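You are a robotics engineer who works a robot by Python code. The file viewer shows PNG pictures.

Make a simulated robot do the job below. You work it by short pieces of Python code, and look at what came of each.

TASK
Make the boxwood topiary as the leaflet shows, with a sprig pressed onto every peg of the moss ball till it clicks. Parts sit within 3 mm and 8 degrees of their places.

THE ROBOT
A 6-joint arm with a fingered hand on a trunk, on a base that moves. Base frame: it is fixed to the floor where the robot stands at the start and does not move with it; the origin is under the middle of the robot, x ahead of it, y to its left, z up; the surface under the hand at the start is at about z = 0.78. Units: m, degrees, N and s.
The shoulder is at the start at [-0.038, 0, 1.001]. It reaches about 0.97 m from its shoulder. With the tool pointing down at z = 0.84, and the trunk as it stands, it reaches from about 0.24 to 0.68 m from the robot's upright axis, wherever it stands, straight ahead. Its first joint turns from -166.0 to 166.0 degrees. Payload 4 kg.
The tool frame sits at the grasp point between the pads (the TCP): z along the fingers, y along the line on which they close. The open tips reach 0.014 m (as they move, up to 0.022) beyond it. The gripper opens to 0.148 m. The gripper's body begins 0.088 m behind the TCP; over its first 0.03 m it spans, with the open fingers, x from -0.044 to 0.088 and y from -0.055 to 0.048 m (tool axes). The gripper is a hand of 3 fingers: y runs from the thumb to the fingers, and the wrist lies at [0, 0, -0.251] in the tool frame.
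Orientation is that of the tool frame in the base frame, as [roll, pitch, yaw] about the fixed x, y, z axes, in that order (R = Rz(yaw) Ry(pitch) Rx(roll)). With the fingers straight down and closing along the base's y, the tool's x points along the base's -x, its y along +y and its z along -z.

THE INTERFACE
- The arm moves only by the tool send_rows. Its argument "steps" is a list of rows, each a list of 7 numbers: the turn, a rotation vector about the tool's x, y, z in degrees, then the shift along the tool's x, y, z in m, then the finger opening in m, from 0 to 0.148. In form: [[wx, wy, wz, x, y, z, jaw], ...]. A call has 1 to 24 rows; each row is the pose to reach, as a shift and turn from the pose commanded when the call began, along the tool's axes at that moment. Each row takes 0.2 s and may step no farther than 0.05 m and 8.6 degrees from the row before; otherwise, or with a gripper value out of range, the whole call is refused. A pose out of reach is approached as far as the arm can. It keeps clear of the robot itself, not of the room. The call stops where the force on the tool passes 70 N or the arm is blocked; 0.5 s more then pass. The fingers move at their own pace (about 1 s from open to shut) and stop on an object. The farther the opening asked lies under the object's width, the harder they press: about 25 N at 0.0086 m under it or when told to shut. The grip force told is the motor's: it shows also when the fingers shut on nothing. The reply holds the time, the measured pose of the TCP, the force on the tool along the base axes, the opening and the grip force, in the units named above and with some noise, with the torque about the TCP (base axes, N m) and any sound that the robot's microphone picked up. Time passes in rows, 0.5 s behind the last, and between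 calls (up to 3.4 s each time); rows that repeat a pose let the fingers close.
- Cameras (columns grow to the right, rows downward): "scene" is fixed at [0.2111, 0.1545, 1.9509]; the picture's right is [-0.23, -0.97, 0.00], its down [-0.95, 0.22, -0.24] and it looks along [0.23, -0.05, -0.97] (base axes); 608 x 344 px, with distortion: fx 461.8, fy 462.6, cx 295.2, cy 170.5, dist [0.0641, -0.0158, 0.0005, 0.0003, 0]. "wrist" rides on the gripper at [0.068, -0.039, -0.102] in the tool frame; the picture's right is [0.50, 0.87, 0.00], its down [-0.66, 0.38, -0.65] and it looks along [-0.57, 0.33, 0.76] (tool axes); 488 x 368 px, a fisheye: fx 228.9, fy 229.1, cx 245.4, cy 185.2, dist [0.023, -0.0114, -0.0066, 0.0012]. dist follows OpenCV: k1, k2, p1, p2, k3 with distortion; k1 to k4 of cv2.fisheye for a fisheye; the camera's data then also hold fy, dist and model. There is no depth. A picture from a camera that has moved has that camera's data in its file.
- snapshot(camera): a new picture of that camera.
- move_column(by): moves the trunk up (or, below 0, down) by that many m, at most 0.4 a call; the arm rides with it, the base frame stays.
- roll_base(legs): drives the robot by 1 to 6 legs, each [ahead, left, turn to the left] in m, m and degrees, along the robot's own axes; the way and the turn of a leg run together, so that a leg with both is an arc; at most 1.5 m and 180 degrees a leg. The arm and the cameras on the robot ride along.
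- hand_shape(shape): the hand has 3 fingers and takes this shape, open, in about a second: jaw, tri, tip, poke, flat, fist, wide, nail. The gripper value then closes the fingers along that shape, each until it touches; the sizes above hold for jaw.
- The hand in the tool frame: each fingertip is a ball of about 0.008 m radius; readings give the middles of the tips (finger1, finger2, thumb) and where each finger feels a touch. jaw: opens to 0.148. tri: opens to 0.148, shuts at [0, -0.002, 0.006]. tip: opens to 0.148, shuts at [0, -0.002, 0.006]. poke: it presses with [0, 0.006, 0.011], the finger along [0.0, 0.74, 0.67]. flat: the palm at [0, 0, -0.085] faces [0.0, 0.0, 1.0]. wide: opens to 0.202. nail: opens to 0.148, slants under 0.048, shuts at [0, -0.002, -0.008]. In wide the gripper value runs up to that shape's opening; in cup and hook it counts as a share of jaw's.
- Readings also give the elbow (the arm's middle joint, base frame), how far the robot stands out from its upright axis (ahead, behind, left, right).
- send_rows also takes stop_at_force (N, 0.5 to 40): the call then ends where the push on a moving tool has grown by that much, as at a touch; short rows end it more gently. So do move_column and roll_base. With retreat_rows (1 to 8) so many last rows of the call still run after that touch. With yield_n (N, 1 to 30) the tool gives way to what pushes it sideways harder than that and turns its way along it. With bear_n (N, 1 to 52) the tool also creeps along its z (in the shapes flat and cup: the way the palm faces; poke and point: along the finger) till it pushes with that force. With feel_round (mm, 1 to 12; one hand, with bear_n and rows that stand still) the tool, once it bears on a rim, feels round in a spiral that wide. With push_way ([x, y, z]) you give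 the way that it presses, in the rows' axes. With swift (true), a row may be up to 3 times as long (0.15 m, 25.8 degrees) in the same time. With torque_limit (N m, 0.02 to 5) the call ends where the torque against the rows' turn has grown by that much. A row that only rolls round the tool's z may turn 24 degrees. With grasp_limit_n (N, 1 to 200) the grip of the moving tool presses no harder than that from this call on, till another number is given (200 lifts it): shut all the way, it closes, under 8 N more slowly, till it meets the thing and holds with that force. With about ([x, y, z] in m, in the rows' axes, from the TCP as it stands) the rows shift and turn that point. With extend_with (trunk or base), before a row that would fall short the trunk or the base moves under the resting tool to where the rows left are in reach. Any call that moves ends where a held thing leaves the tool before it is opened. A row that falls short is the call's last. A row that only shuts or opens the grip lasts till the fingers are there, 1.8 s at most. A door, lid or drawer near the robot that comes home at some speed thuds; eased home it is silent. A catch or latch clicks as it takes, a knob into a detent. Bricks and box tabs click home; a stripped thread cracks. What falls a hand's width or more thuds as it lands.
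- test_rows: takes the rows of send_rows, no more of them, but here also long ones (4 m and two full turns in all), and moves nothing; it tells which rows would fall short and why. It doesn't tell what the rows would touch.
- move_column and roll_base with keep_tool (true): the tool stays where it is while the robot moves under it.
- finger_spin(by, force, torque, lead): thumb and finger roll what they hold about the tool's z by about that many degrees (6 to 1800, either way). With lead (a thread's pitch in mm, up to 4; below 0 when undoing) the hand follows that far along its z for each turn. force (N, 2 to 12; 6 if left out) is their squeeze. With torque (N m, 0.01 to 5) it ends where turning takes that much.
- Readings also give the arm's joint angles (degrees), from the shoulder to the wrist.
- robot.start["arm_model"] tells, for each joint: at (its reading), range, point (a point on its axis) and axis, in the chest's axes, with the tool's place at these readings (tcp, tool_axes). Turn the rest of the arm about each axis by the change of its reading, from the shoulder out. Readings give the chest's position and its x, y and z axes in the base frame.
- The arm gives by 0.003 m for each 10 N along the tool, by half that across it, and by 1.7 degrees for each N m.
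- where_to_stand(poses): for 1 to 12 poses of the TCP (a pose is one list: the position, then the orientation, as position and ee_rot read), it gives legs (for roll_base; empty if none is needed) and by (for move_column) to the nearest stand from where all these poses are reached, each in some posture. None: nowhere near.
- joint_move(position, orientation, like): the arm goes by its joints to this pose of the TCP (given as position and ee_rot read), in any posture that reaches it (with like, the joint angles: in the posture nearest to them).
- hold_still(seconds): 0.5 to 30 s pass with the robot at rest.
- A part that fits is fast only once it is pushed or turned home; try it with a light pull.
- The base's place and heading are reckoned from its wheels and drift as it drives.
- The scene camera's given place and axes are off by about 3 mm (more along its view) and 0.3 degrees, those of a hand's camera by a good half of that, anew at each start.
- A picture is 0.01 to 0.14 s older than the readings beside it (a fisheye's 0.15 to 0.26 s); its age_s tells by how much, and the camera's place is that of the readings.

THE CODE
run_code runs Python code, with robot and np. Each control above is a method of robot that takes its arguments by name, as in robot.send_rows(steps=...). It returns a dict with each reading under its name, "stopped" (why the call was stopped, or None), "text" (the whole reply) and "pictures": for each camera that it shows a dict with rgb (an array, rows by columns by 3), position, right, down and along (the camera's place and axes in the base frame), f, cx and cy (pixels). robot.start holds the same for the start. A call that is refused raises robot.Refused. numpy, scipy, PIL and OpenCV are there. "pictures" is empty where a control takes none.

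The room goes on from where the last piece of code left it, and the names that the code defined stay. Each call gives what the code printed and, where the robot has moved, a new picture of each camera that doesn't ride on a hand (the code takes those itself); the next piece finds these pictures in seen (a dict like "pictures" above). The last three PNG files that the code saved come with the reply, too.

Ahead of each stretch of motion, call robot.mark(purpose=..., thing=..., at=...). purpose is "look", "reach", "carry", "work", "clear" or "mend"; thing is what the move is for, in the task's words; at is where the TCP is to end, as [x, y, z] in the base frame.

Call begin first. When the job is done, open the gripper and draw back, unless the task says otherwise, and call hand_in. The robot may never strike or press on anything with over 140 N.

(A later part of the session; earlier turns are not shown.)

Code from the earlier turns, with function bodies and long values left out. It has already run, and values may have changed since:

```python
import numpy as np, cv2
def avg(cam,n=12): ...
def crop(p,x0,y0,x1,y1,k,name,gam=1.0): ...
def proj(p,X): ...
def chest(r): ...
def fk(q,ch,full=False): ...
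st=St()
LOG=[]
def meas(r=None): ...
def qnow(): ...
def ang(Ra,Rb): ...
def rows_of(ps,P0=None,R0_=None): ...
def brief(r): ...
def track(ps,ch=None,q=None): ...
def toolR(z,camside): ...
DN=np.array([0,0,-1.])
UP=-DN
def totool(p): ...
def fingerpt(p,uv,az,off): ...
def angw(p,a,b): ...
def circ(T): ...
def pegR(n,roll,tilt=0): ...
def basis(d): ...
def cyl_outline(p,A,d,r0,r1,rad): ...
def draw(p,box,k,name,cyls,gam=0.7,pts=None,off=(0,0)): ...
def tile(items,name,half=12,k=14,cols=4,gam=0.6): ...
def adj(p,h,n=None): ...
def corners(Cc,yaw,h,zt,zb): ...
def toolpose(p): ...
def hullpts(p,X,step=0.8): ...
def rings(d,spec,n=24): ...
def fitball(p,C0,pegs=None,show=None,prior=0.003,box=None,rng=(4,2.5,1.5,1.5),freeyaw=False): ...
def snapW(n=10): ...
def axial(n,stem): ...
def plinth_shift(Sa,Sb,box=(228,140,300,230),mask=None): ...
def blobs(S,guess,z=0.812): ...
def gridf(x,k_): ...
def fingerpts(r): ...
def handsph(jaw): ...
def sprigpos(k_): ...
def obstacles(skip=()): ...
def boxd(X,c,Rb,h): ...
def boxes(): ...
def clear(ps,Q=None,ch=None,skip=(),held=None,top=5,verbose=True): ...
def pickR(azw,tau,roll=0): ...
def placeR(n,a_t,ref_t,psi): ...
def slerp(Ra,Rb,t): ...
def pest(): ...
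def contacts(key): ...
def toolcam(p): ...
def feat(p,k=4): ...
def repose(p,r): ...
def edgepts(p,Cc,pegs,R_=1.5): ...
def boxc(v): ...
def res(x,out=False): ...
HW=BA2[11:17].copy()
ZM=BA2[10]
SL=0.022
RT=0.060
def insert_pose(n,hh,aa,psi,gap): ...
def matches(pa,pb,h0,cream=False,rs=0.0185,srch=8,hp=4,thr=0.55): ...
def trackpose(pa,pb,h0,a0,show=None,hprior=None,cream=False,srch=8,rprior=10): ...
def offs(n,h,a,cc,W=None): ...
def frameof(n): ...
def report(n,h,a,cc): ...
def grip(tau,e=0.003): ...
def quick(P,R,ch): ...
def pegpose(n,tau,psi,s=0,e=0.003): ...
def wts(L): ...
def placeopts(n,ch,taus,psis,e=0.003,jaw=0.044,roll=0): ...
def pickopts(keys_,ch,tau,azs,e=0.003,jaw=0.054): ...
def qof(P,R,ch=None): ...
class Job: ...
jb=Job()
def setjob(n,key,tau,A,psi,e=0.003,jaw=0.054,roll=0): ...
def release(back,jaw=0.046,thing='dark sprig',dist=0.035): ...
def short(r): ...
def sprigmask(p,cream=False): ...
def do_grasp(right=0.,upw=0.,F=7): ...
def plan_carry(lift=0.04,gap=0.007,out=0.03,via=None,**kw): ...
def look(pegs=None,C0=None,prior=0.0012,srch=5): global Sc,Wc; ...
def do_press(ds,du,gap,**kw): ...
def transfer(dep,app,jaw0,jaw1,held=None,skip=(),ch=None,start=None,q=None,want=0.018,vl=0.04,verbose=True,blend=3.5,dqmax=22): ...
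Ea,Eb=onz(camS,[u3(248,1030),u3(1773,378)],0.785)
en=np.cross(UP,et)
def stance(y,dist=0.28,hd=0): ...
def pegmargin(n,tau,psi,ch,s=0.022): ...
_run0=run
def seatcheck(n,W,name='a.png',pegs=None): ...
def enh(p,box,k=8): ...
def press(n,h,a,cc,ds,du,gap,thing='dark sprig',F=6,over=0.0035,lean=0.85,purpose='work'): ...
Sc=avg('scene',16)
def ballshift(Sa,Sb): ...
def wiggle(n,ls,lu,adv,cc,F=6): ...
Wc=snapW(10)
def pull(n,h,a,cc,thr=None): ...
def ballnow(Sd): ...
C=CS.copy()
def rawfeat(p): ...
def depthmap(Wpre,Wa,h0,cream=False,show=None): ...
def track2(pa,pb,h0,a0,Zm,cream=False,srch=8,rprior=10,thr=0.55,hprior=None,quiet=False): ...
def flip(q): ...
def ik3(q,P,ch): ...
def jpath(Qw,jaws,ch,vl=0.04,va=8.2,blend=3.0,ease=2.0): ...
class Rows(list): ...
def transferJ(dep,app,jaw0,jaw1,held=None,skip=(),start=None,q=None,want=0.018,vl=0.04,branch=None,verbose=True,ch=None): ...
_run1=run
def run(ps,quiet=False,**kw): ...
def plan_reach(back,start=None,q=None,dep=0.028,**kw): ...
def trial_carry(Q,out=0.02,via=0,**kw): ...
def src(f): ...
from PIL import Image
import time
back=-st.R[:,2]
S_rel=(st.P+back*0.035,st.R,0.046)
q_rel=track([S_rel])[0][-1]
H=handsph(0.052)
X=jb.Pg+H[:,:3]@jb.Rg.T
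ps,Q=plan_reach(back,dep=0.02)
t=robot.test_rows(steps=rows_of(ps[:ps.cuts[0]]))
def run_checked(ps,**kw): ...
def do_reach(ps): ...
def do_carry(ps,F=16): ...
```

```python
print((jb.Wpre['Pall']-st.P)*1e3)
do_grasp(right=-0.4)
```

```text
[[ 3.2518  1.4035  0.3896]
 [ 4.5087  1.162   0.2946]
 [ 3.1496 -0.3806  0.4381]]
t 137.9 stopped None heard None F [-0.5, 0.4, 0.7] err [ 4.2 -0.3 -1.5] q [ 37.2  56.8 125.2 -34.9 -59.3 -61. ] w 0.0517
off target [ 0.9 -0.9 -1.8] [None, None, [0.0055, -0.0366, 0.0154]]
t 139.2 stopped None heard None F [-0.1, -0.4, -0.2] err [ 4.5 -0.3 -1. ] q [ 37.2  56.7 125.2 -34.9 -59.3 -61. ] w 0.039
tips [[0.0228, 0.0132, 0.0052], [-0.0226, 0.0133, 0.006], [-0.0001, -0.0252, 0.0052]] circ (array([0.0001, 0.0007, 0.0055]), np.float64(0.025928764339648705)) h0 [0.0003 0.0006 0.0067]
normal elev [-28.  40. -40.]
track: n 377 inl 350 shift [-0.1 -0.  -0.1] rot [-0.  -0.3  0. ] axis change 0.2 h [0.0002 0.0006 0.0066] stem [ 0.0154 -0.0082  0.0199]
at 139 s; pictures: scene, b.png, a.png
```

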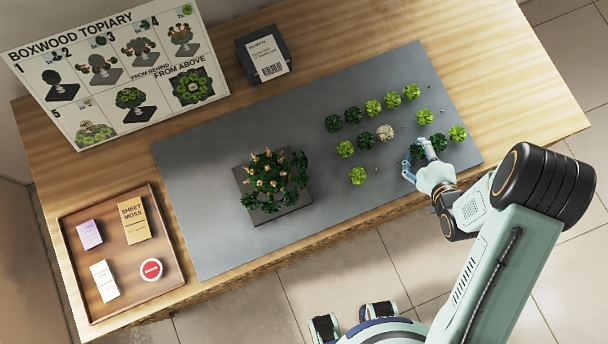

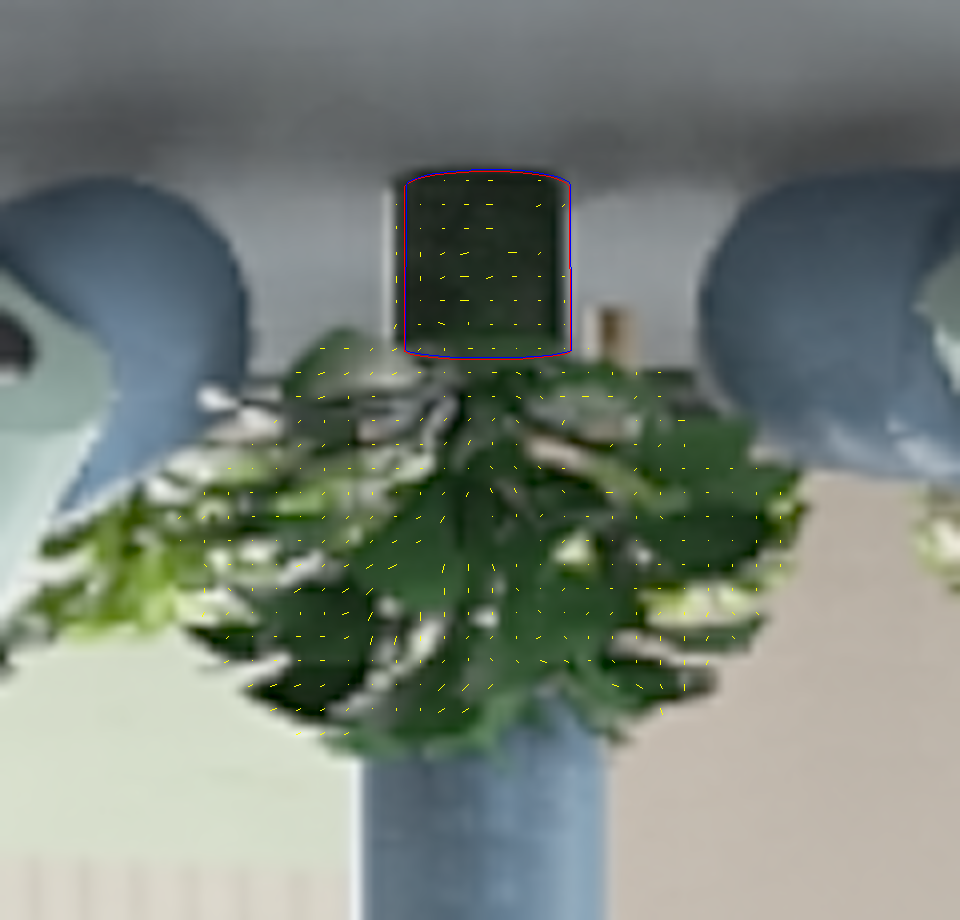

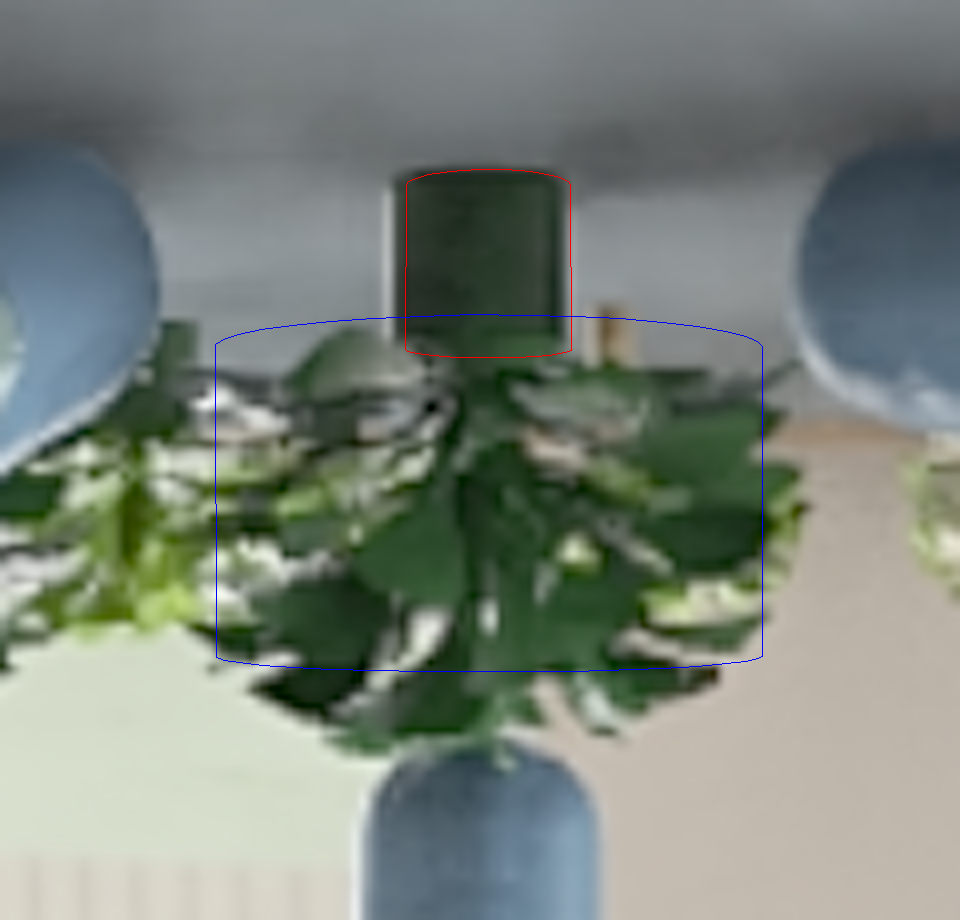

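```python
RIGHT=np.array([0.5,0.866,0])
jb.h1=jb.h1-RIGHT*0.0007
def lift(hh=0.028,F=16):
    P0=st.P.copy();R=st.R.copy();d=frameof(jb.n)[0]
    robot.mark(purpose='carry',thing=jb.thing,at=list(P0+UP*hh))
    r=run([(P0+UP*hh*t,R,0) for t in (0.12,0.32,0.62,1.0)],quiet=True,grasp_limit_n=F);short(r)
    jb.Wl=snapW(12);print('tips',circ(jb.Wl['tips']))
    jb.hl,jb.al=trackpose(jb.Wb,jb.Wl,jb.h1,jb.a1,'b.png',cream=jb.cream)
def plan_carry(gap=0.007,out=0.008,via=0,dep=0.02,h=None,a=None,**kw):
    h=jb.h1 if h is None else h;a=jb.a1 if a is None else a
    d=frameof(jb.n)[0];R=placeR(jb.n,a,jb.ref,jb.psi);P=C+d*(RT+gap+SL)-R@h
    return transferJ([(st.P+UP*dep,st.R)],[(P+d*out+via,R),(P,R)],0.,0.,held=(h,a),skip=[jb.n],vl=0.035,**kw)
lift()
CS=ballnow(avg('scene',12));print(CS,C);C=CS.copy()
ps,Q=plan_carry(out=0.008,via=UP*0.03);print(Q.round()[::2])
print(robot.test_rows(steps=rows_of(ps[:24]))['text'])
```

```text
t 140.4 stopped None heard None F [0.0, -0.1, -0.2] err [ 3.2 -0.6 -0.9] q [ 37.6  52.1 127.7 -36.  -57.5 -59.5] w 0.0388
tips (array([-0.0004,  0.0007,  0.0053]), np.float64(0.025874147796145084))
track: n 344 inl 282 shift [-0.4  0.2 -0.3] rot [-0.2 -0.   0.4] axis change 0.4 h [-0.0005  0.0002  0.0062] stem [ 0.0147 -0.0085  0.0195]
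[0.4638 0.1582 0.9432] [0.4638 0.1582 0.9432]
bow (0, 0, 1, 1) mid clearance 22 rows [16] margins [127.  51.  17. 129.  16. 107.] end [ -2.  67.  44.  30.  98. -65.]
clear mm: [('ball', 17.0, 'row15/s44'), ('sL4', 21.5, 'row9/s4'), ('urn', 22.0, 'row15/s44'), ('(0, 4)', 22.5, 'row0/s24')]
[[ 37.  50. 129. -35. -56. -60.]
 [ 26.  39. 130. -27. -34. -59.]
 [ 14.  33. 124. -16.  -9. -60.]
 [  6.  32. 113.  -6.  16. -61.]
 [  2.  37.  97.   5.  41. -61.]
 [  0.  45.  80.  14.  64. -62.]
 [ -1.  56.  60.  23.  85. -63.]
 [ -2.  67.  43.  30.  99. -65.]]
every row is in reach
fingertips at the last pose, as now bent (base frame): [[0.547, 0.162, 0.966], [0.578, 0.15, 0.935], [0.542, 0.124, 0.943]]
at 140 s; pictures: scene, b.png
```

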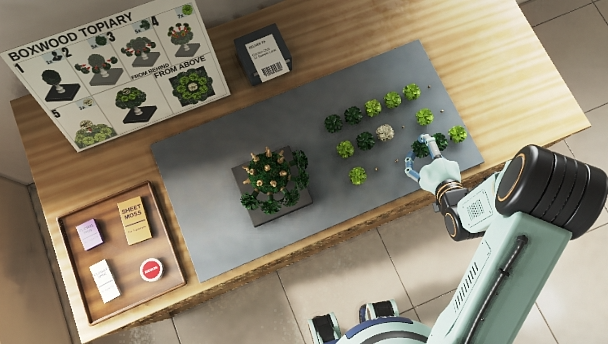

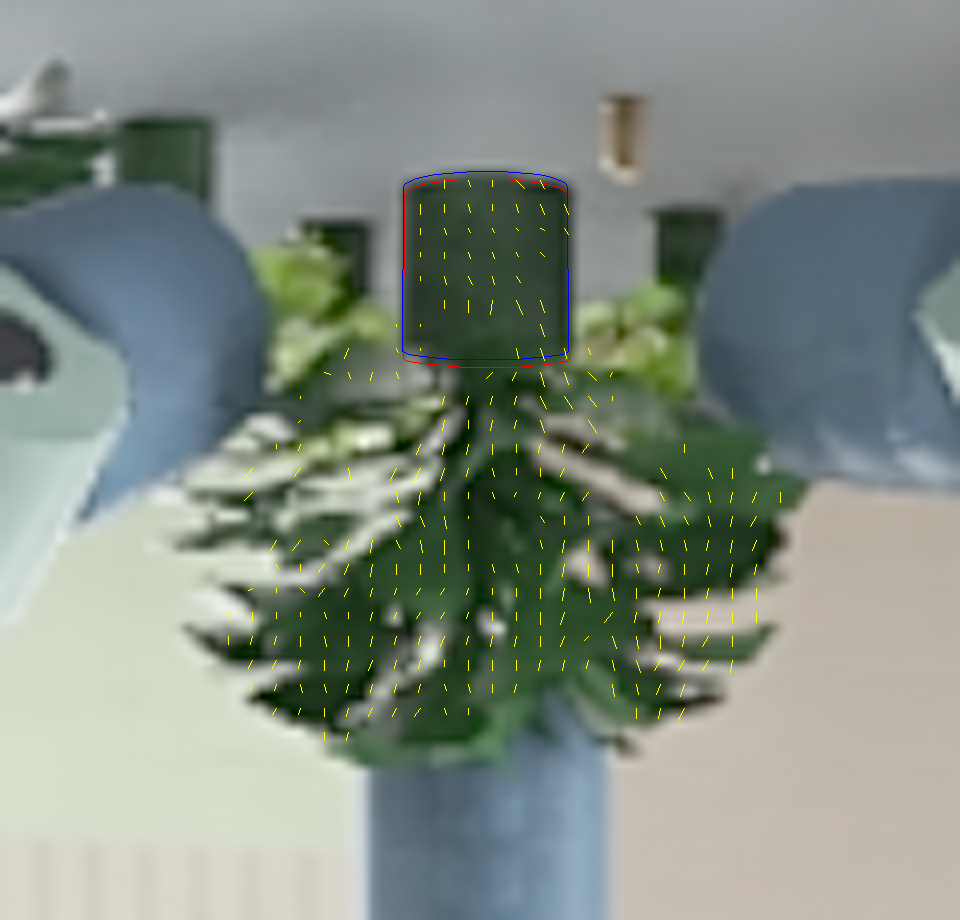

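```python
do_carry(ps)
look()
```

```text
q [ 11.  32. 121. -28.  -1. -46.] err [ -54.8 -244.1  -46.9] 65.8 None None
t 142.2 stopped None heard None F [0.1, 0.0, -0.5] err [ -54.8 -244.1  -46.9] q [ 10.9  32.3 120.6 -27.8  -0.6 -45.5] w 0.0376
too few edge points 0
tips (array([-0.001 , -0.0001,  0.0058]), np.float64(0.025089051525067154))
track: n 280 inl 199 shift [-0.7  0.2 -0.5] rot [ 0.  -0.3 -0.2] axis change 0.4 h [-0.0008  0.0002  0.006 ] stem [ 0.0142 -0.0087  0.0194]
at grasp: gap 4.0 side -256.4 up -65.7 | lean side 10.0 up 48.1
tracked:  gap 4.6 side -256.5 up -65.0 | lean side 10.3 up 48.3
tracked vs model ball: gap 4.6 side -256.5 up -65.0 | lean side 10.3 up 48.3
picture right = side 0.98 up -0.09 ; toward camera = side -0.48 up -0.88
at 142 s; pictures: scene, a.png, b.png
```

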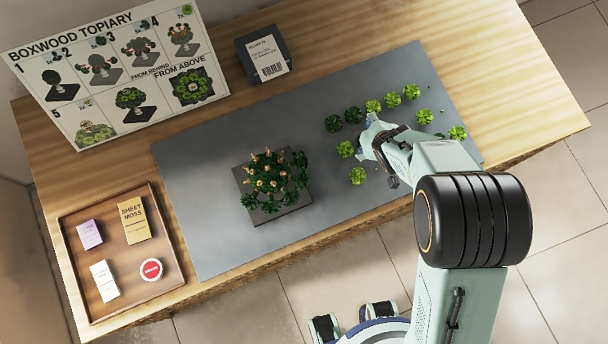

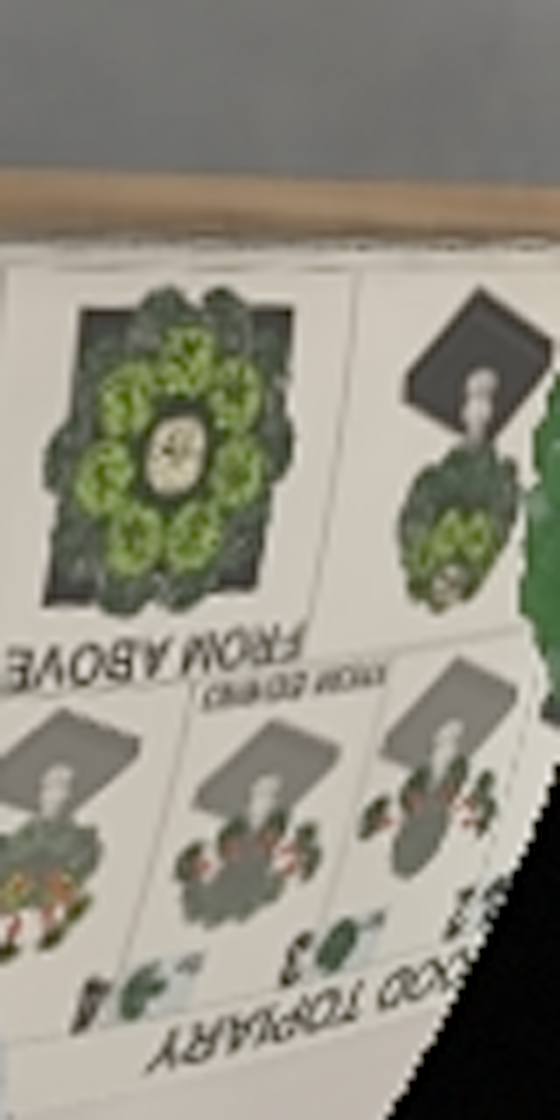

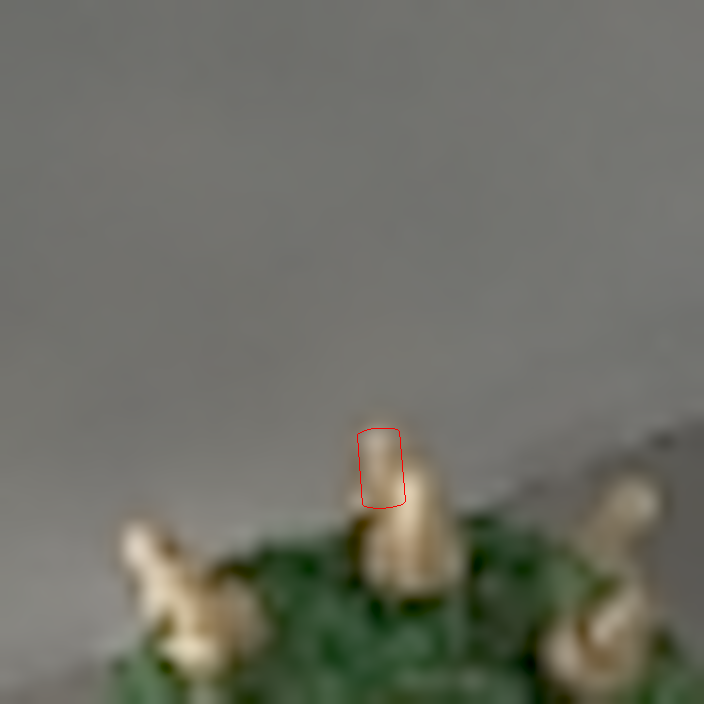

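```python
print(st.r['text'])
W=snapW(6)
for i,p in enumerate(ps[:9]): print(i,((W['P']-p[0])*1e3).round(1),round(ang(W['R'],p[1]),2),Q[i].round(1))
print(robot.test_rows(steps=[[0,0,0,0,0,0,0]])['text'])
```

```text
t: 142.2
position: [0.5002, -0.1014, 0.9039]
ee_rot: [173.7, 22.2, 151.4]
ft_force: [0.1, 0.0, -0.5]
torque: [-0.01, 0.0, 0.01]
gripper_width: 0.0376
finger_force: 11.0
shape: jaw
fingertips: [[0.0208, 0.0123, 0.0051], [-0.0222, 0.0132, 0.0067], [0.0003, -0.0252, 0.0055]]
touch: [[0.0158, 0.0112, 0.0053], [-0.0192, 0.0112, 0.0047], [-0.0029, -0.0202, 0.0051]]
joint angles: [10.9, 32.3, 0.0, 120.6, -27.8, -0.6, -45.5]
elbow: [0.2431, -0.0449, 1.4394]
out of reach, approached as far as the arm can: row 6 (row 6: the arm can't take that pose from this posture; short by 0.011 m and 2.0 degrees)
joints allow a turn about the tool's z of: [270.0, -260.0]
trunk travel left (down, up): [-0.309, 0.007]
robot x, y, heading: [0.0005, -0.0026, -0.2]
stands out: [0.549, 0.26, 0.359, 0.26]
chest position: [-0.04, -0.0013, 1.1658]
chest axes: [[0.9966, 0.0, -0.082], [0.0, 1.0, 0.0001], [0.082, -0.0001, 0.9966]]
0 [ 41.7 118.9  52.6] 30.01 [ 36.8  50.1 129.  -35.2 -55.9 -59.7]
1 [ 34.7 102.   36.5] 24.77 [ 32.6  44.5 130.2 -32.4 -47.1 -59.1]
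2 [26.4 74.2 26.5] 17.17 [ 26.   39.2 129.9 -27.1 -34.5 -59.4]
3 [18.3 46.1 17.2] 10.32 [ 19.7  35.4 127.9 -21.8 -21.8 -59.8]
4 [10.1 17.6  7.8] 3.89 [ 14.   33.  124.3 -16.4  -9.1 -60.1]
5 [  1.8 -11.3  -1.5] 2.56 [  9.3  32.  119.3 -11.1   3.6 -60.5]
6 [ -6.3 -40.7 -10.8] 9.39 [  5.7  32.4 113.   -5.8  16.2 -60.8]
7 [-14.4 -70.6 -20.1] 16.82 [  3.1  34.  105.5  -0.4  28.9 -61.1]
8 [ -22.4 -100.2  -29.2] 24.68 [  1.5  36.8  97.2   4.8  41.3 -61.5]
every row is in reach
fingertips at the last pose, as now bent (base frame): [[0.49, -0.081, 0.892], [0.526, -0.099, 0.907], [0.491, -0.123, 0.896]]
at 142 s; pictures: scene
```

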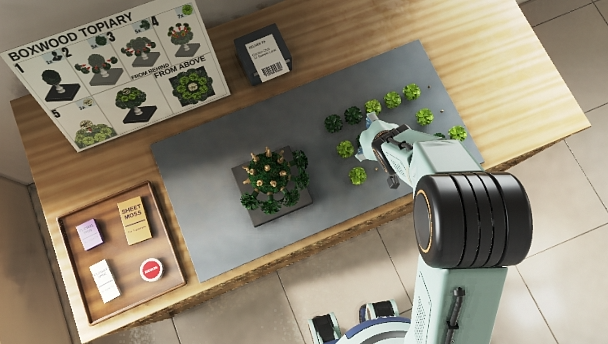

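```python
import re
def cmdpose():
    """commanded position, from test_rows' fingertips (1 mm rounding, dithered)"""
    T=np.array(st.r['fingertips']);R=snapW(4)['R'];out=[];rng=np.random.default_rng(0)
    for i in range(8):
        s=rng.uniform(-0.001,0.001,3);t=robot.test_rows(steps=[[0,0,0,*map(float,s),0]])['text']
        X=np.array(eval(re.search(r'\[\[.*\]\]',t).group(0)));out.append((X-(T+s)@R.T).mean(0))
    return np.mean(out,0),R
Pc_,Rc_=cmdpose();print(Pc_,W['Pall'],ang(fk(qnow(),chest(st.r))[1],Rc_))
st.P,st.R=Pc_,Rc_
ch=chest(st.r);q0=qnow();d=frameof('L6')[0];R=placeR(jb.n,jb.a1,jb.ref,jb.psi);P=C+d*(RT+0.007+SL)-R@jb.h1
qa=qof(P+d*0.008+UP*0.03,R);qb=qof(P,R);Pa=fk(q0,ch)[0];M=[]
for t in np.linspace(0,1,7)[1:-1]:
    M.append(ik3(q0*(1-t)+qa*t,Pa*(1-t)+(P+d*0.008+UP*0.03)*t+UP*0.005*np.sin(np.pi*t),ch))
ps,Q=jpath([q0]+M+[qa,qb],[0]*8,ch,vl=0.035,ease=1.0);ps[-1]=(P,R,0)
print(Q.round(1));clear(ps,Q,ch,['L6'],(jb.h1,jb.a1))
print(robot.test_rows(steps=rows_of(ps))['text'])
```

```text
[ 0.4999 -0.1005  0.9033] [[ 0.5002 -0.1014  0.9039]
 [ 0.5025 -0.1028  0.9055]
 [ 0.5005 -0.1021  0.9043]] 0.09844083127480259
[[  9.7  34.7 119.9 -26.9   0.2 -43.7]
 [  7.3  39.5 118.5 -25.    1.6 -40.1]
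 [  4.9  44.6 116.7 -23.1   3.1 -36.5]
 [  2.8  49.8 114.5 -21.2   4.6 -33. ]
 [  0.7  55.2 111.9 -19.3   6.1 -29.4]
 [ -1.1  60.7 108.9 -17.5   7.6 -25.9]
 [ -2.9  66.2 105.4 -15.6   9.1 -22.3]
 [ -4.6  71.8 101.5 -13.8  10.5 -18.8]
 [ -6.1  77.3  97.2 -11.9  12.  -15.4]
 [ -7.6  82.9  92.4 -10.1  13.4 -11.9]
 [ -8.9  88.5  87.   -8.3  14.9  -8.5]
 [-10.2  94.1  81.   -6.5  16.3  -5. ]
 [-11.4  99.9  74.2  -4.7  17.7  -1.7]
 [-12.6 105.7  67.   -3.   18.9   1.5]
 [-13.4 109.7  64.3  -2.   17.7   2.5]
 [-13.6 110.6  65.4  -2.   16.    1.9]]
clear mm: [('ball', 17.0, 'row15/s44'), ('urn', 22.0, 'row15/s44'), ('L5', 22.5, 'row15/s25'), ('U3', 24.9, 'row13/s44'), ('L7', 29.5, 'row15/s44')]
would fall short: row 1 (row 1: the arm can't take that pose from this posture; short by 0.427 m and 33.0 degrees; another posture of the arm reaches the last pose; with extend_with the robot looks for a place from which the rows are in reach)
fingertips at the last pose, as now bent (base frame): [[0.544, 0.161, 0.964], [0.574, 0.15, 0.933], [0.539, 0.124, 0.942]]
at 142 s; pictures: scene
```

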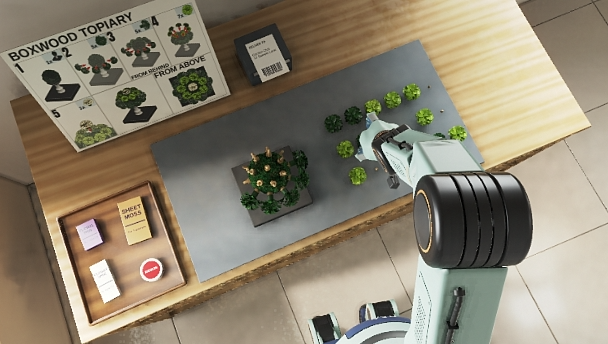

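```python
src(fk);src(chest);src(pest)
print(robot.start['arm_model'])
import builtins,types
used=set()
def gl(co):
    import dis
    for ins in dis.get_instructions(co):
        if ins.opname=='LOAD_GLOBAL': used.add(ins.argval)
    for c in co.co_consts:
        if isinstance(c,types.CodeType): gl(c)
for k,v in list(globals().items()):
    if isinstance(v,types.FunctionType) and v.__globals__ is globals(): gl(v.__code__)
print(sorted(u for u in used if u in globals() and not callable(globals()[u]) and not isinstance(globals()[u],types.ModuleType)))
```

```text
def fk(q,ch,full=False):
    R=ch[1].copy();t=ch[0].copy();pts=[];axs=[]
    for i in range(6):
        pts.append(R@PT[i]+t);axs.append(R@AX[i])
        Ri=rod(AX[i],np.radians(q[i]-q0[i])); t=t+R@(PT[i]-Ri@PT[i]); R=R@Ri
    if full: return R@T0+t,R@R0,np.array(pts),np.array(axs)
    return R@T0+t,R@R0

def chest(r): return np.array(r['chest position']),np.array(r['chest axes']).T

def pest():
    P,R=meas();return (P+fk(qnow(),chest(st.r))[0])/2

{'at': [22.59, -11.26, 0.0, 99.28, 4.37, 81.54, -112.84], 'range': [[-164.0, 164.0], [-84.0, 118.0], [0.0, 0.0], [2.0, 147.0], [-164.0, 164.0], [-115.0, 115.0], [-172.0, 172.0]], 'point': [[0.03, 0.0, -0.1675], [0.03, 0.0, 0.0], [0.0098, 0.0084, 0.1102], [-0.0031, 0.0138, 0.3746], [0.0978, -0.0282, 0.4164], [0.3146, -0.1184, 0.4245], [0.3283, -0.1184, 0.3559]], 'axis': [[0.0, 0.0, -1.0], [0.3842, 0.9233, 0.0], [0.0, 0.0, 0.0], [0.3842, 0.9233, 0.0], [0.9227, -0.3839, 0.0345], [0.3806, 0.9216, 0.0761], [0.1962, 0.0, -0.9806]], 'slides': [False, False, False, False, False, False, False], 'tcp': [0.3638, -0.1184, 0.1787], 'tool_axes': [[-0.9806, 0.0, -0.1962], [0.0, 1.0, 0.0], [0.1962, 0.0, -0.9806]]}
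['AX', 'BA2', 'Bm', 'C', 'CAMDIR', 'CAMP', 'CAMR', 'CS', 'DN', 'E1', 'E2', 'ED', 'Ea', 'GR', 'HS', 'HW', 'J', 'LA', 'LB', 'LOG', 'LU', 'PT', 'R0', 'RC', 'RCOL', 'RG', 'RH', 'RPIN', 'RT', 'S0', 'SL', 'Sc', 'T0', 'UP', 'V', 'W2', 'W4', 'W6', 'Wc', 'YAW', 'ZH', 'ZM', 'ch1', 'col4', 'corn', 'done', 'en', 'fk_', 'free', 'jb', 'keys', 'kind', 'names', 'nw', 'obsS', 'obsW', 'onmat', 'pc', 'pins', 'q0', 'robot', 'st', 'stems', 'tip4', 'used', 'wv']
at 142 s; pictures: none, as the robot has not moved
```

```python
q0=np.delete(np.array(robot.start['arm_model']['at']),2)
ch=chest(st.r);qn=qnow();print('fk check',fk(qn,ch)[0],meas()[0])
d=frameof('L6')[0];R=placeR(jb.n,jb.a1,jb.ref,jb.psi);P=C+d*(RT+0.007+SL)-R@jb.h1
qa=qof(P+d*0.008+UP*0.03,R);qb=qof(P,R);Pa=fk(qn,ch)[0];M=[]
for t in np.linspace(0,1,7)[1:-1]:
    M.append(ik3(qn*(1-t)+qa*t,Pa*(1-t)+(P+d*0.008+UP*0.03)*t+UP*0.005*np.sin(np.pi*t),ch))
ps,Q=jpath([qn]+M+[qa,qb],[0]*8,ch,vl=0.035,ease=1.0);ps[-1]=(P,R,0)
print(Q.round(1));clear(ps,Q,ch,['L6'],(jb.h1,jb.a1))
print(robot.test_rows(steps=rows_of(ps))['text'])
```

```text
fk check [ 0.5005 -0.1021  0.9043] [ 0.5002 -0.1014  0.9039]
[[  8.4  32.3 117.8 -24.2   5.7 -46.6]
 [  4.   32.7 111.5 -17.1  18.3 -48.7]
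 [  0.9  34.2 104.  -10.   30.9 -50.9]
 [ -0.8  36.9  95.6  -3.   43.2 -53. ]
 [ -1.5  40.4  87.1   3.4  54.4 -54.9]
 [ -1.7  44.4  78.6   9.2  64.7 -56.7]
 [ -1.5  49.   70.1  14.7  74.3 -58.3]
 [ -1.4  54.1  61.1  19.9  83.6 -59.9]
 [ -1.5  59.9  51.2  25.1  92.6 -61.5]
 [ -1.8  65.9  43.2  29.6  99.2 -63.9]
 [ -1.9  67.   44.1  30.2  98.2 -65.5]]
clear mm: [('ball', 17.0, 'row10/s44'), ('urn', 22.0, 'row10/s44'), ('L5', 22.5, 'row10/s25'), ('sL4', 24.6, 'row4/s4'), ('L7', 29.5, 'row10/s44')]
every row is in reach
fingertips at the last pose, as now bent (base frame): [[0.544, 0.161, 0.964], [0.574, 0.15, 0.933], [0.539, 0.124, 0.942]]
at 142 s; pictures: scene
```

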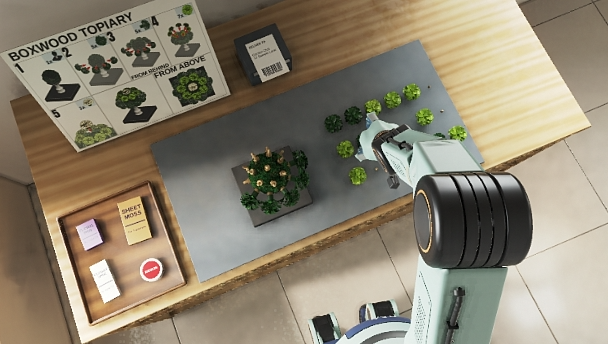

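```python
def run_checked(ps,**kw):
    a=0
    for b in getattr(ps,'cuts',None) or [len(ps)]:
        part=list(ps[a:b]);t=robot.test_rows(steps=rows_of(part[:24]))['text'];assert t.startswith('every row'),t
        r=(_run0 if len(part)<=24 else _run1)(part,True,**kw);a=b
        print('  q',qnow().round(),'err',((pest()-st.P)*1e3).round(1),round(ang(meas()[1],st.R),1),r['stopped'],r.get('heard'))
        if 'out of reach' in r['text']:
            st.P,st.R=cmdpose();raise RuntimeError([l for l in r['text'].split('\n') if 'out of reach' in l])
        if r['stopped']: break
    return r
do_carry(ps)
look()
```

```text
q [ -2.  67.  44.  30.  99. -66.] err [-0.5 -0.4  0.6] 0.6 None None
t 144.8 stopped None heard None F [0.8, -0.3, 0.1] err [-0.5 -0.4  0.6] q [ -1.8  67.1  43.9  30.   98.6 -65.8] w 0.0361
ball [0.4648 0.1584 0.9433] d mm [0.9 0.2 0.2] sd [0.22 0.24 0.34] n 101 ['L5', 'L6', 'T', 'U2', 'U3', 'U4'] rms px 0.45 grow 0.29 dyaw 0.0
tips (array([-0.003 ,  0.0014,  0.0054]), np.float64(0.024189534243368848))
track: n 94 inl 15 shift [-2.4  1.5 -2. ] rot [ -1.2 -16.3   3.8] axis change 14.7 h [-0.0026  0.0015  0.0046] stem [ 0.0087 -0.0062  0.0218]
at grasp: gap 5.8 side -1.2 up 0.6 | lean side 0.4 up -0.3
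tracked:  gap 10.0 side 1.0 up -4.7 | lean side -5.0 up 13.3
tracked vs model ball: gap 10.9 side 1.4 up -4.6 | lean side -5.0 up 13.3
picture right = side 0.86 up 0.51 ; toward camera = side -0.50 up 0.86
at 145 s; pictures: scene, a.png, b.png
```

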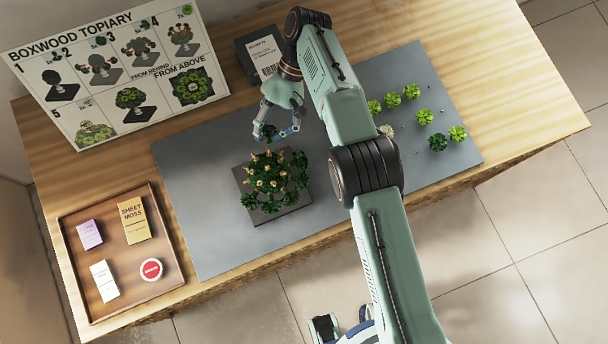

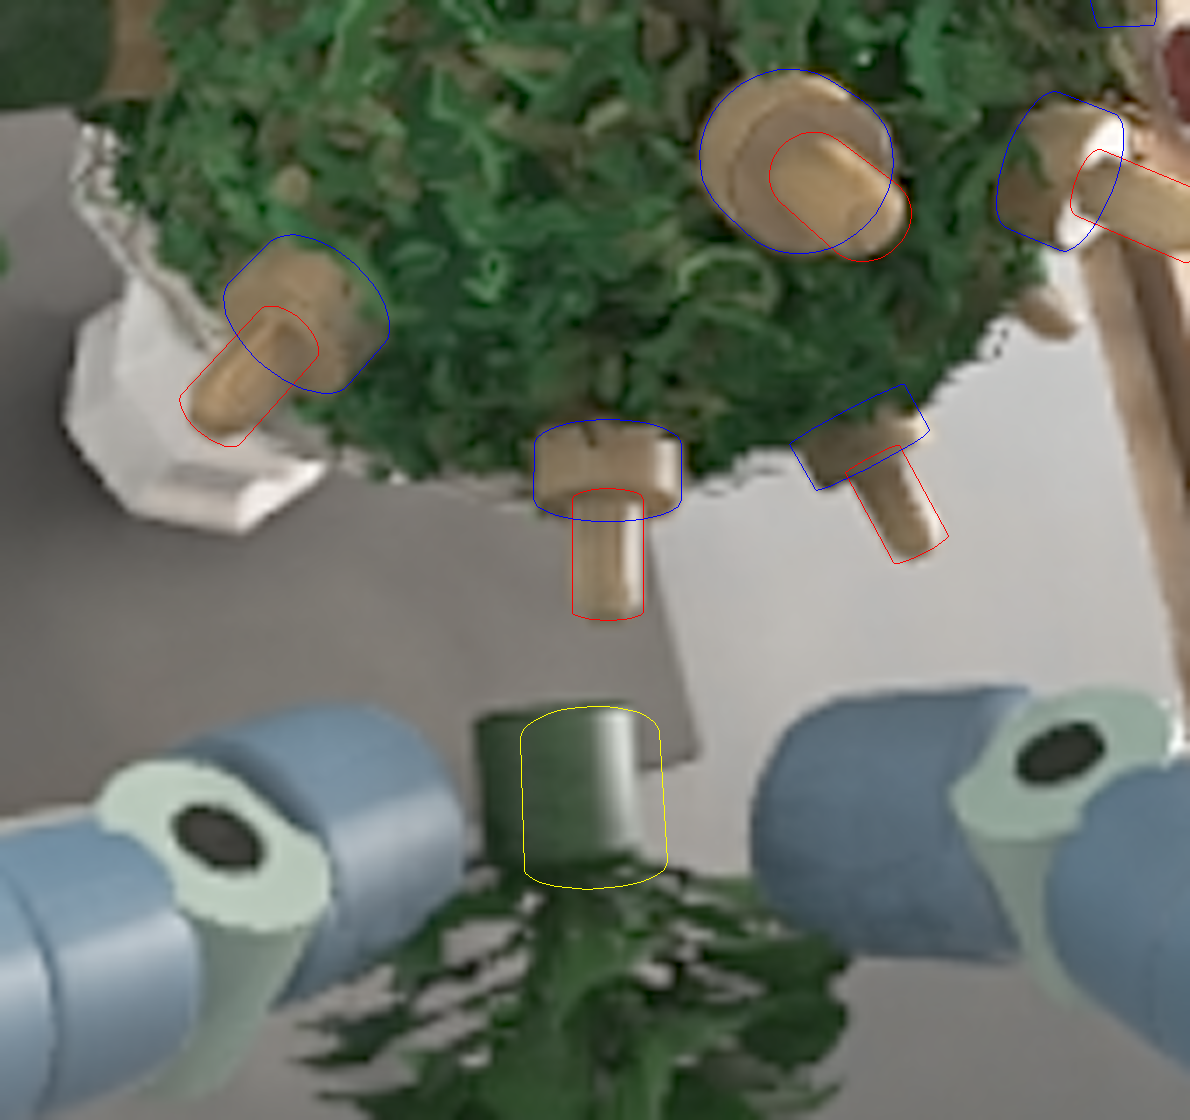

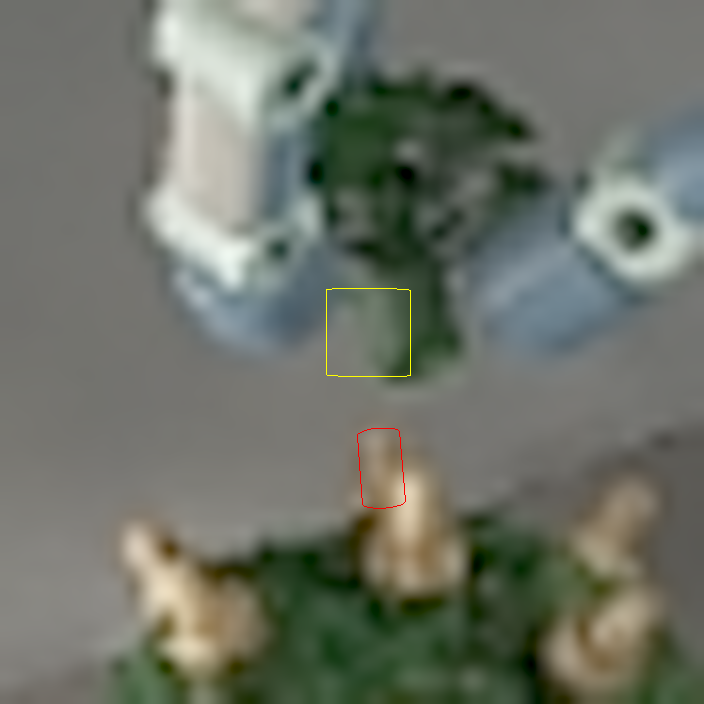

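```python
print(st.r['fingertips'],st.r['touch'],st.r['finger_force'])
print('at lift',jb.Wl['tips'].tolist())
def side2(Ws,box,sc,fn,gam=0.6):
    ims=[]
    for W_ in Ws:
        x0,y0,x1,y1=box;im=np.clip(W_['rgb'][y0:y1,x0:x1].astype(float)/255,0,1)**gam
        ims.append(cv2.resize((im*255).astype(np.uint8),None,fx=sc,fy=sc,interpolation=cv2.INTER_CUBIC))
    Image.fromarray(np.hstack(ims)).save(fn)
c=proj(toolcam(jb.Wa),jb.h0)[0];print(c)
side2([jb.Wl,Wc],(185,110,305,250),6,'a.png')
crop(Sc,245,105,305,165,16,'b.png',0.6)
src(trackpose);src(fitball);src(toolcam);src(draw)
```

```text
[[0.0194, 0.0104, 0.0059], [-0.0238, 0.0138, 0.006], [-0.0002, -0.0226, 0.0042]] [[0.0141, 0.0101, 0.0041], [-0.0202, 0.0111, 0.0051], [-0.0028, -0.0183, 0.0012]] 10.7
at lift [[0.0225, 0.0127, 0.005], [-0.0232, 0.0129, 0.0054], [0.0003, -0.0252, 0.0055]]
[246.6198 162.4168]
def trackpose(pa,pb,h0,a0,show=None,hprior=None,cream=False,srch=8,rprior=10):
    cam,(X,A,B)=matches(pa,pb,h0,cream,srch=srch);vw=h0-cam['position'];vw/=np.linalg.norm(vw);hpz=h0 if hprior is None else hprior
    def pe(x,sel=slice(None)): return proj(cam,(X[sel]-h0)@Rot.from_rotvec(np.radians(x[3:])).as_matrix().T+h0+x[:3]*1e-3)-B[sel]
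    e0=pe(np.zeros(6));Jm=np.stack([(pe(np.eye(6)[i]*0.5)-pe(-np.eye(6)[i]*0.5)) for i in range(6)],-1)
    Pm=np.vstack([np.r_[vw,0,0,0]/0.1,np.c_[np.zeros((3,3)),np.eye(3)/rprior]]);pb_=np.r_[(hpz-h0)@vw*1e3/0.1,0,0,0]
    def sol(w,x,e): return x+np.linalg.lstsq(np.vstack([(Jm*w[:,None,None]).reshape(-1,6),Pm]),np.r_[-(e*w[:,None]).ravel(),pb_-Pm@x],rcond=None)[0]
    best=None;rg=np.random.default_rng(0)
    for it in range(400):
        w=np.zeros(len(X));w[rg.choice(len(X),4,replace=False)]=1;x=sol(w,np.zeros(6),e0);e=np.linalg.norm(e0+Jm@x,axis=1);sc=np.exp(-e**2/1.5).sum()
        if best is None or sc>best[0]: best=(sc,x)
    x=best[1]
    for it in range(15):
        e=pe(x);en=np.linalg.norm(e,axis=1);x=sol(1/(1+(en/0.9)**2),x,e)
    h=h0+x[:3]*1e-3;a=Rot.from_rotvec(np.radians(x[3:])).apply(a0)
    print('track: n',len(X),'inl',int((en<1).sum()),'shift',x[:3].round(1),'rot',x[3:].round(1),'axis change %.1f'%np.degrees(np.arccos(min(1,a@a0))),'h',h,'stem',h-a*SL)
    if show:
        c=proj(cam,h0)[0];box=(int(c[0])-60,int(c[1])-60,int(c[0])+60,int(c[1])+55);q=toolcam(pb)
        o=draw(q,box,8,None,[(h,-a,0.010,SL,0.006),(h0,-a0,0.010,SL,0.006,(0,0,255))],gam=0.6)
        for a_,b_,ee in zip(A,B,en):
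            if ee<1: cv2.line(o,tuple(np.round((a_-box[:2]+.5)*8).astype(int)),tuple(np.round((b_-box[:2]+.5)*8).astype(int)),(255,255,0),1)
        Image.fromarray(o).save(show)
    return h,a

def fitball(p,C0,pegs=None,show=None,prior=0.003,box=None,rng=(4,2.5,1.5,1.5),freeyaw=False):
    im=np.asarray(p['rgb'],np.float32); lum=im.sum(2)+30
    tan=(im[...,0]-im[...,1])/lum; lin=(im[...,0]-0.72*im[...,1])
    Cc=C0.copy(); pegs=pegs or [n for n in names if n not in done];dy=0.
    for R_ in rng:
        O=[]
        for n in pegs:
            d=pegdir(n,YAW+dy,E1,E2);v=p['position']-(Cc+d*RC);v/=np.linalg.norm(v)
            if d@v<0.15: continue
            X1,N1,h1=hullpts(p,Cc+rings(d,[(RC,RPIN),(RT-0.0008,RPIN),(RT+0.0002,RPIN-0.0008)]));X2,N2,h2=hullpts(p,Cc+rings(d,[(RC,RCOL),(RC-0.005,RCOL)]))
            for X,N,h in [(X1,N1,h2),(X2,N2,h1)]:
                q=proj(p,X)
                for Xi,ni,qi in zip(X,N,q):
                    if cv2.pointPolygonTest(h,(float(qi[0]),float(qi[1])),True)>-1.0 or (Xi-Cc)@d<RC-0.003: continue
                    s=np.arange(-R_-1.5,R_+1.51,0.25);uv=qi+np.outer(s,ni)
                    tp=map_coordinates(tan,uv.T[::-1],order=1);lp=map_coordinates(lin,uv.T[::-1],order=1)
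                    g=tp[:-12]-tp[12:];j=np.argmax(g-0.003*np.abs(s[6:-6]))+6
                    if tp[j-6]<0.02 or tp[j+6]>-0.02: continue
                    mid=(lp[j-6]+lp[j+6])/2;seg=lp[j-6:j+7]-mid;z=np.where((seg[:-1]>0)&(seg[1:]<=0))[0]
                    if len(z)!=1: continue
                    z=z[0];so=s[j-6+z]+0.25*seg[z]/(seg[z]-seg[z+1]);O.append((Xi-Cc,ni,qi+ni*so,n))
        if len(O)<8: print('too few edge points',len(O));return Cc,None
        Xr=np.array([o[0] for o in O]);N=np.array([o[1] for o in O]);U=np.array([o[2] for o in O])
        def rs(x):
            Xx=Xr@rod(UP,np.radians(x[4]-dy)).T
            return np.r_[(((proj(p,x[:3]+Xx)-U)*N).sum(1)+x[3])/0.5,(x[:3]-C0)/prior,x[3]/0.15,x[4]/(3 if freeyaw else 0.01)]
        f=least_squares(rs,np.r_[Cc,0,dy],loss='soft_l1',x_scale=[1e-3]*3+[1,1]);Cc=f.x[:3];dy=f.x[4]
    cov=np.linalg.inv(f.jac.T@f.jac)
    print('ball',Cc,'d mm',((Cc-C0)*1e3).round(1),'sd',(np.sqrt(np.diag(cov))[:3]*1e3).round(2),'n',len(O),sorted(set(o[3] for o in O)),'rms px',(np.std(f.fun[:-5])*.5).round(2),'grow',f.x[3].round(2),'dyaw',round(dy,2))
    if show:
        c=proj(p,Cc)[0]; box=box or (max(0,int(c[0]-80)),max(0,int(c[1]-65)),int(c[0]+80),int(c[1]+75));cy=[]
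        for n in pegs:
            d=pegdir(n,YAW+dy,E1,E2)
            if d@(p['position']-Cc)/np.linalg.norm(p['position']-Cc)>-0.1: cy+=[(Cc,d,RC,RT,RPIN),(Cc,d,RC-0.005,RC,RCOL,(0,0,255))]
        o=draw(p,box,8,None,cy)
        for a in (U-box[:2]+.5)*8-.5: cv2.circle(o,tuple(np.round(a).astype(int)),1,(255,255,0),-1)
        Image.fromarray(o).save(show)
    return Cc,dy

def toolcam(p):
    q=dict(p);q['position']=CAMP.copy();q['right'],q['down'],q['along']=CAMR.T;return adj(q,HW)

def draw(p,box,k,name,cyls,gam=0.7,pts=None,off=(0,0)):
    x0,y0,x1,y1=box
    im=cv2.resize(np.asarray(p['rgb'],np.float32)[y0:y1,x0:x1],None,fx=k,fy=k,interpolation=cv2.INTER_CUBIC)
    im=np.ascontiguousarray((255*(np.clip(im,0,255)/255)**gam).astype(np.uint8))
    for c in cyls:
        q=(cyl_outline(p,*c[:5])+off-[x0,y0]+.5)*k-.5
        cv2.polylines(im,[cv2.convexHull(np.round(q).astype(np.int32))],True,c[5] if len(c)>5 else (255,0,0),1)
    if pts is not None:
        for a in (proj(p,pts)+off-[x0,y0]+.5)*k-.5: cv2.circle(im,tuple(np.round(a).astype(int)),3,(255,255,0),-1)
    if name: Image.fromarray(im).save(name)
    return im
at 145 s; pictures: a.png, b.png
```

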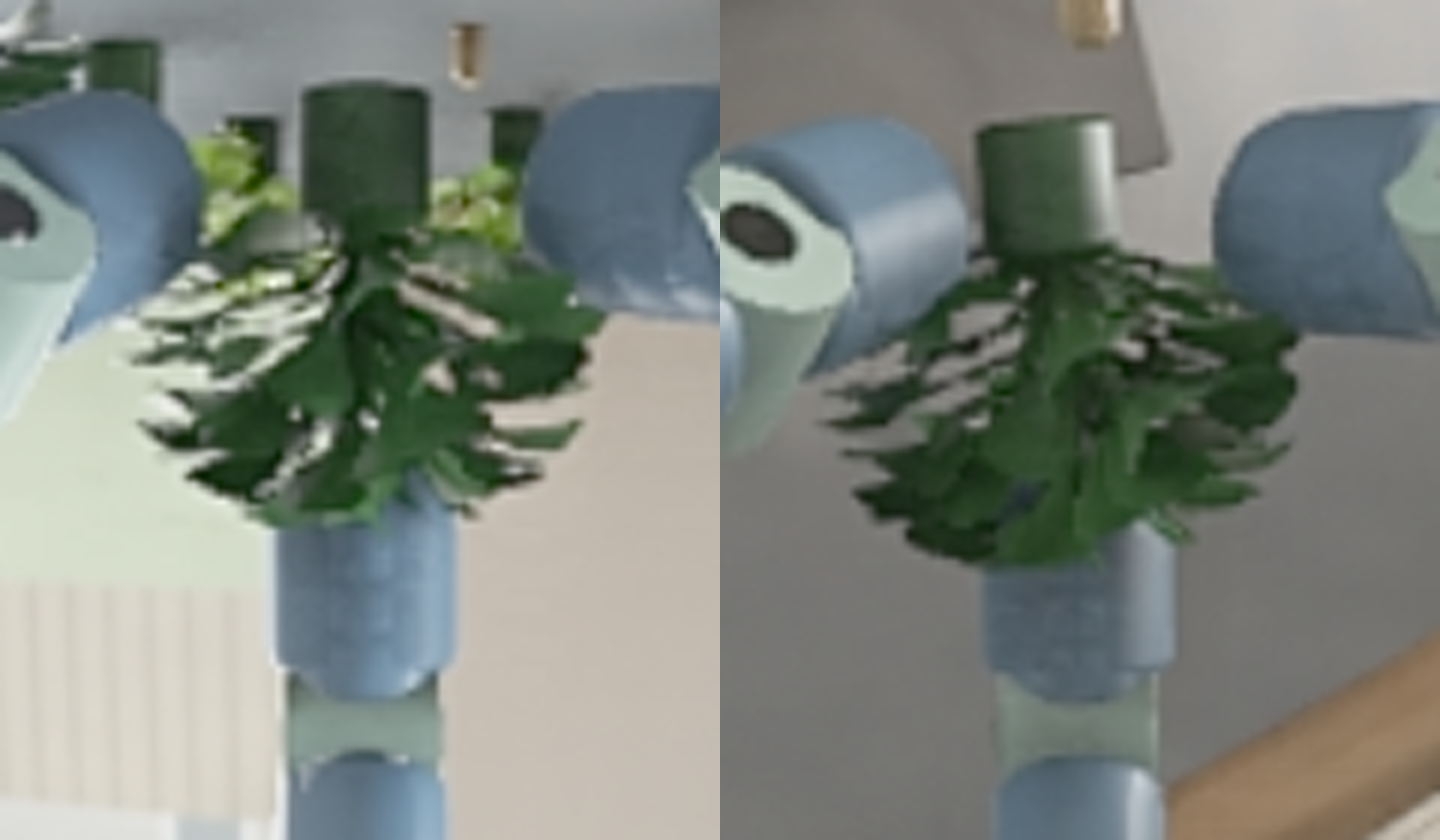

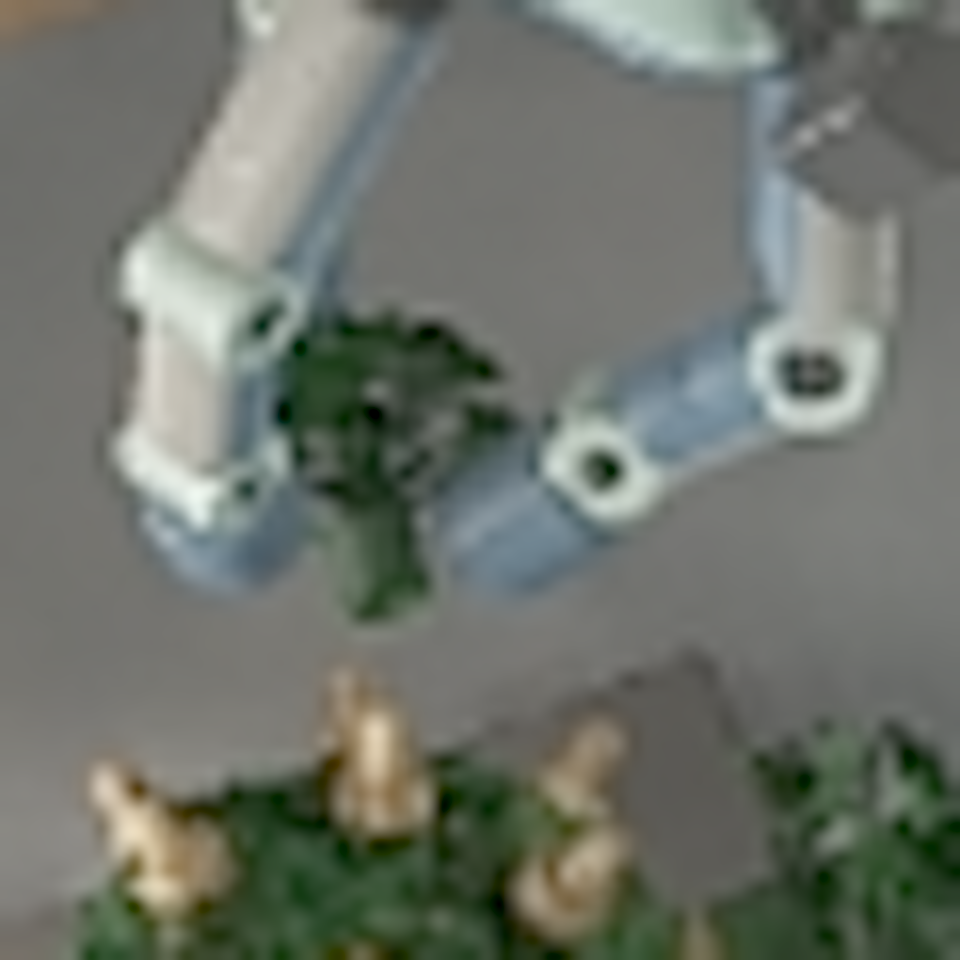

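```python
Wc2=snapW(40)
side2([jb.Wl,Wc2],(222,118,264,160),18,'a.png',0.55)
print([(l['t'],l['gripper_width'],l['finger_force']) for l in LOG[-40:]])
```

```text
[(56.4, 0.0349, 11.5), (59.2, 0.0354, 16.0), (61.0, 0.0354, 13.3), (62.9, 0.0481, 0.1), (66.7, 0.0513, 0.0), (70.4, 0.0526, 0.0), (71.8, 0.0526, 0.1), (73.0, 0.0368, 7.4), (76.7, 0.035, 15.8), (80.8, 0.0346, 16.2), (83.4, 0.0347, 15.9), (84.9, 0.0347, 15.7), (86.8, 0.047, 0.1), (90.3, 0.0523, 0.1), (94.1, 0.0537, 0.1), (95.3, 0.0537, 0.0), (96.7, 0.0378, 6.8), (102.0, 0.0369, 11.5), (104.3, 0.0366, 16.1), (106.7, 0.0365, 15.4), (108.5, 0.0363, 15.8), (110.0, 0.0365, 15.5), (112.2, 0.036, 10.6), (114.7, 0.037, 16.0), (115.4, 0.0369, 15.9), (116.8, 0.037, 15.9), (117.9, 0.0369, 15.8), (121.8, 0.0369, 11.3), (122.7, 0.0366, 11.1), (125.8, 0.0369, 15.8), (126.6, 0.0369, 15.9), (127.5, 0.0366, 13.3), (129.3, 0.0463, 0.1), (132.9, 0.0506, 0.1), (136.6, 0.0517, 0.0), (137.9, 0.0517, 0.1), (139.2, 0.039, 4.8), (140.4, 0.0388, 11.2), (142.2, 0.0376, 11.0), (144.8, 0.0361, 10.7)]
at 145 s; pictures: a.png
```

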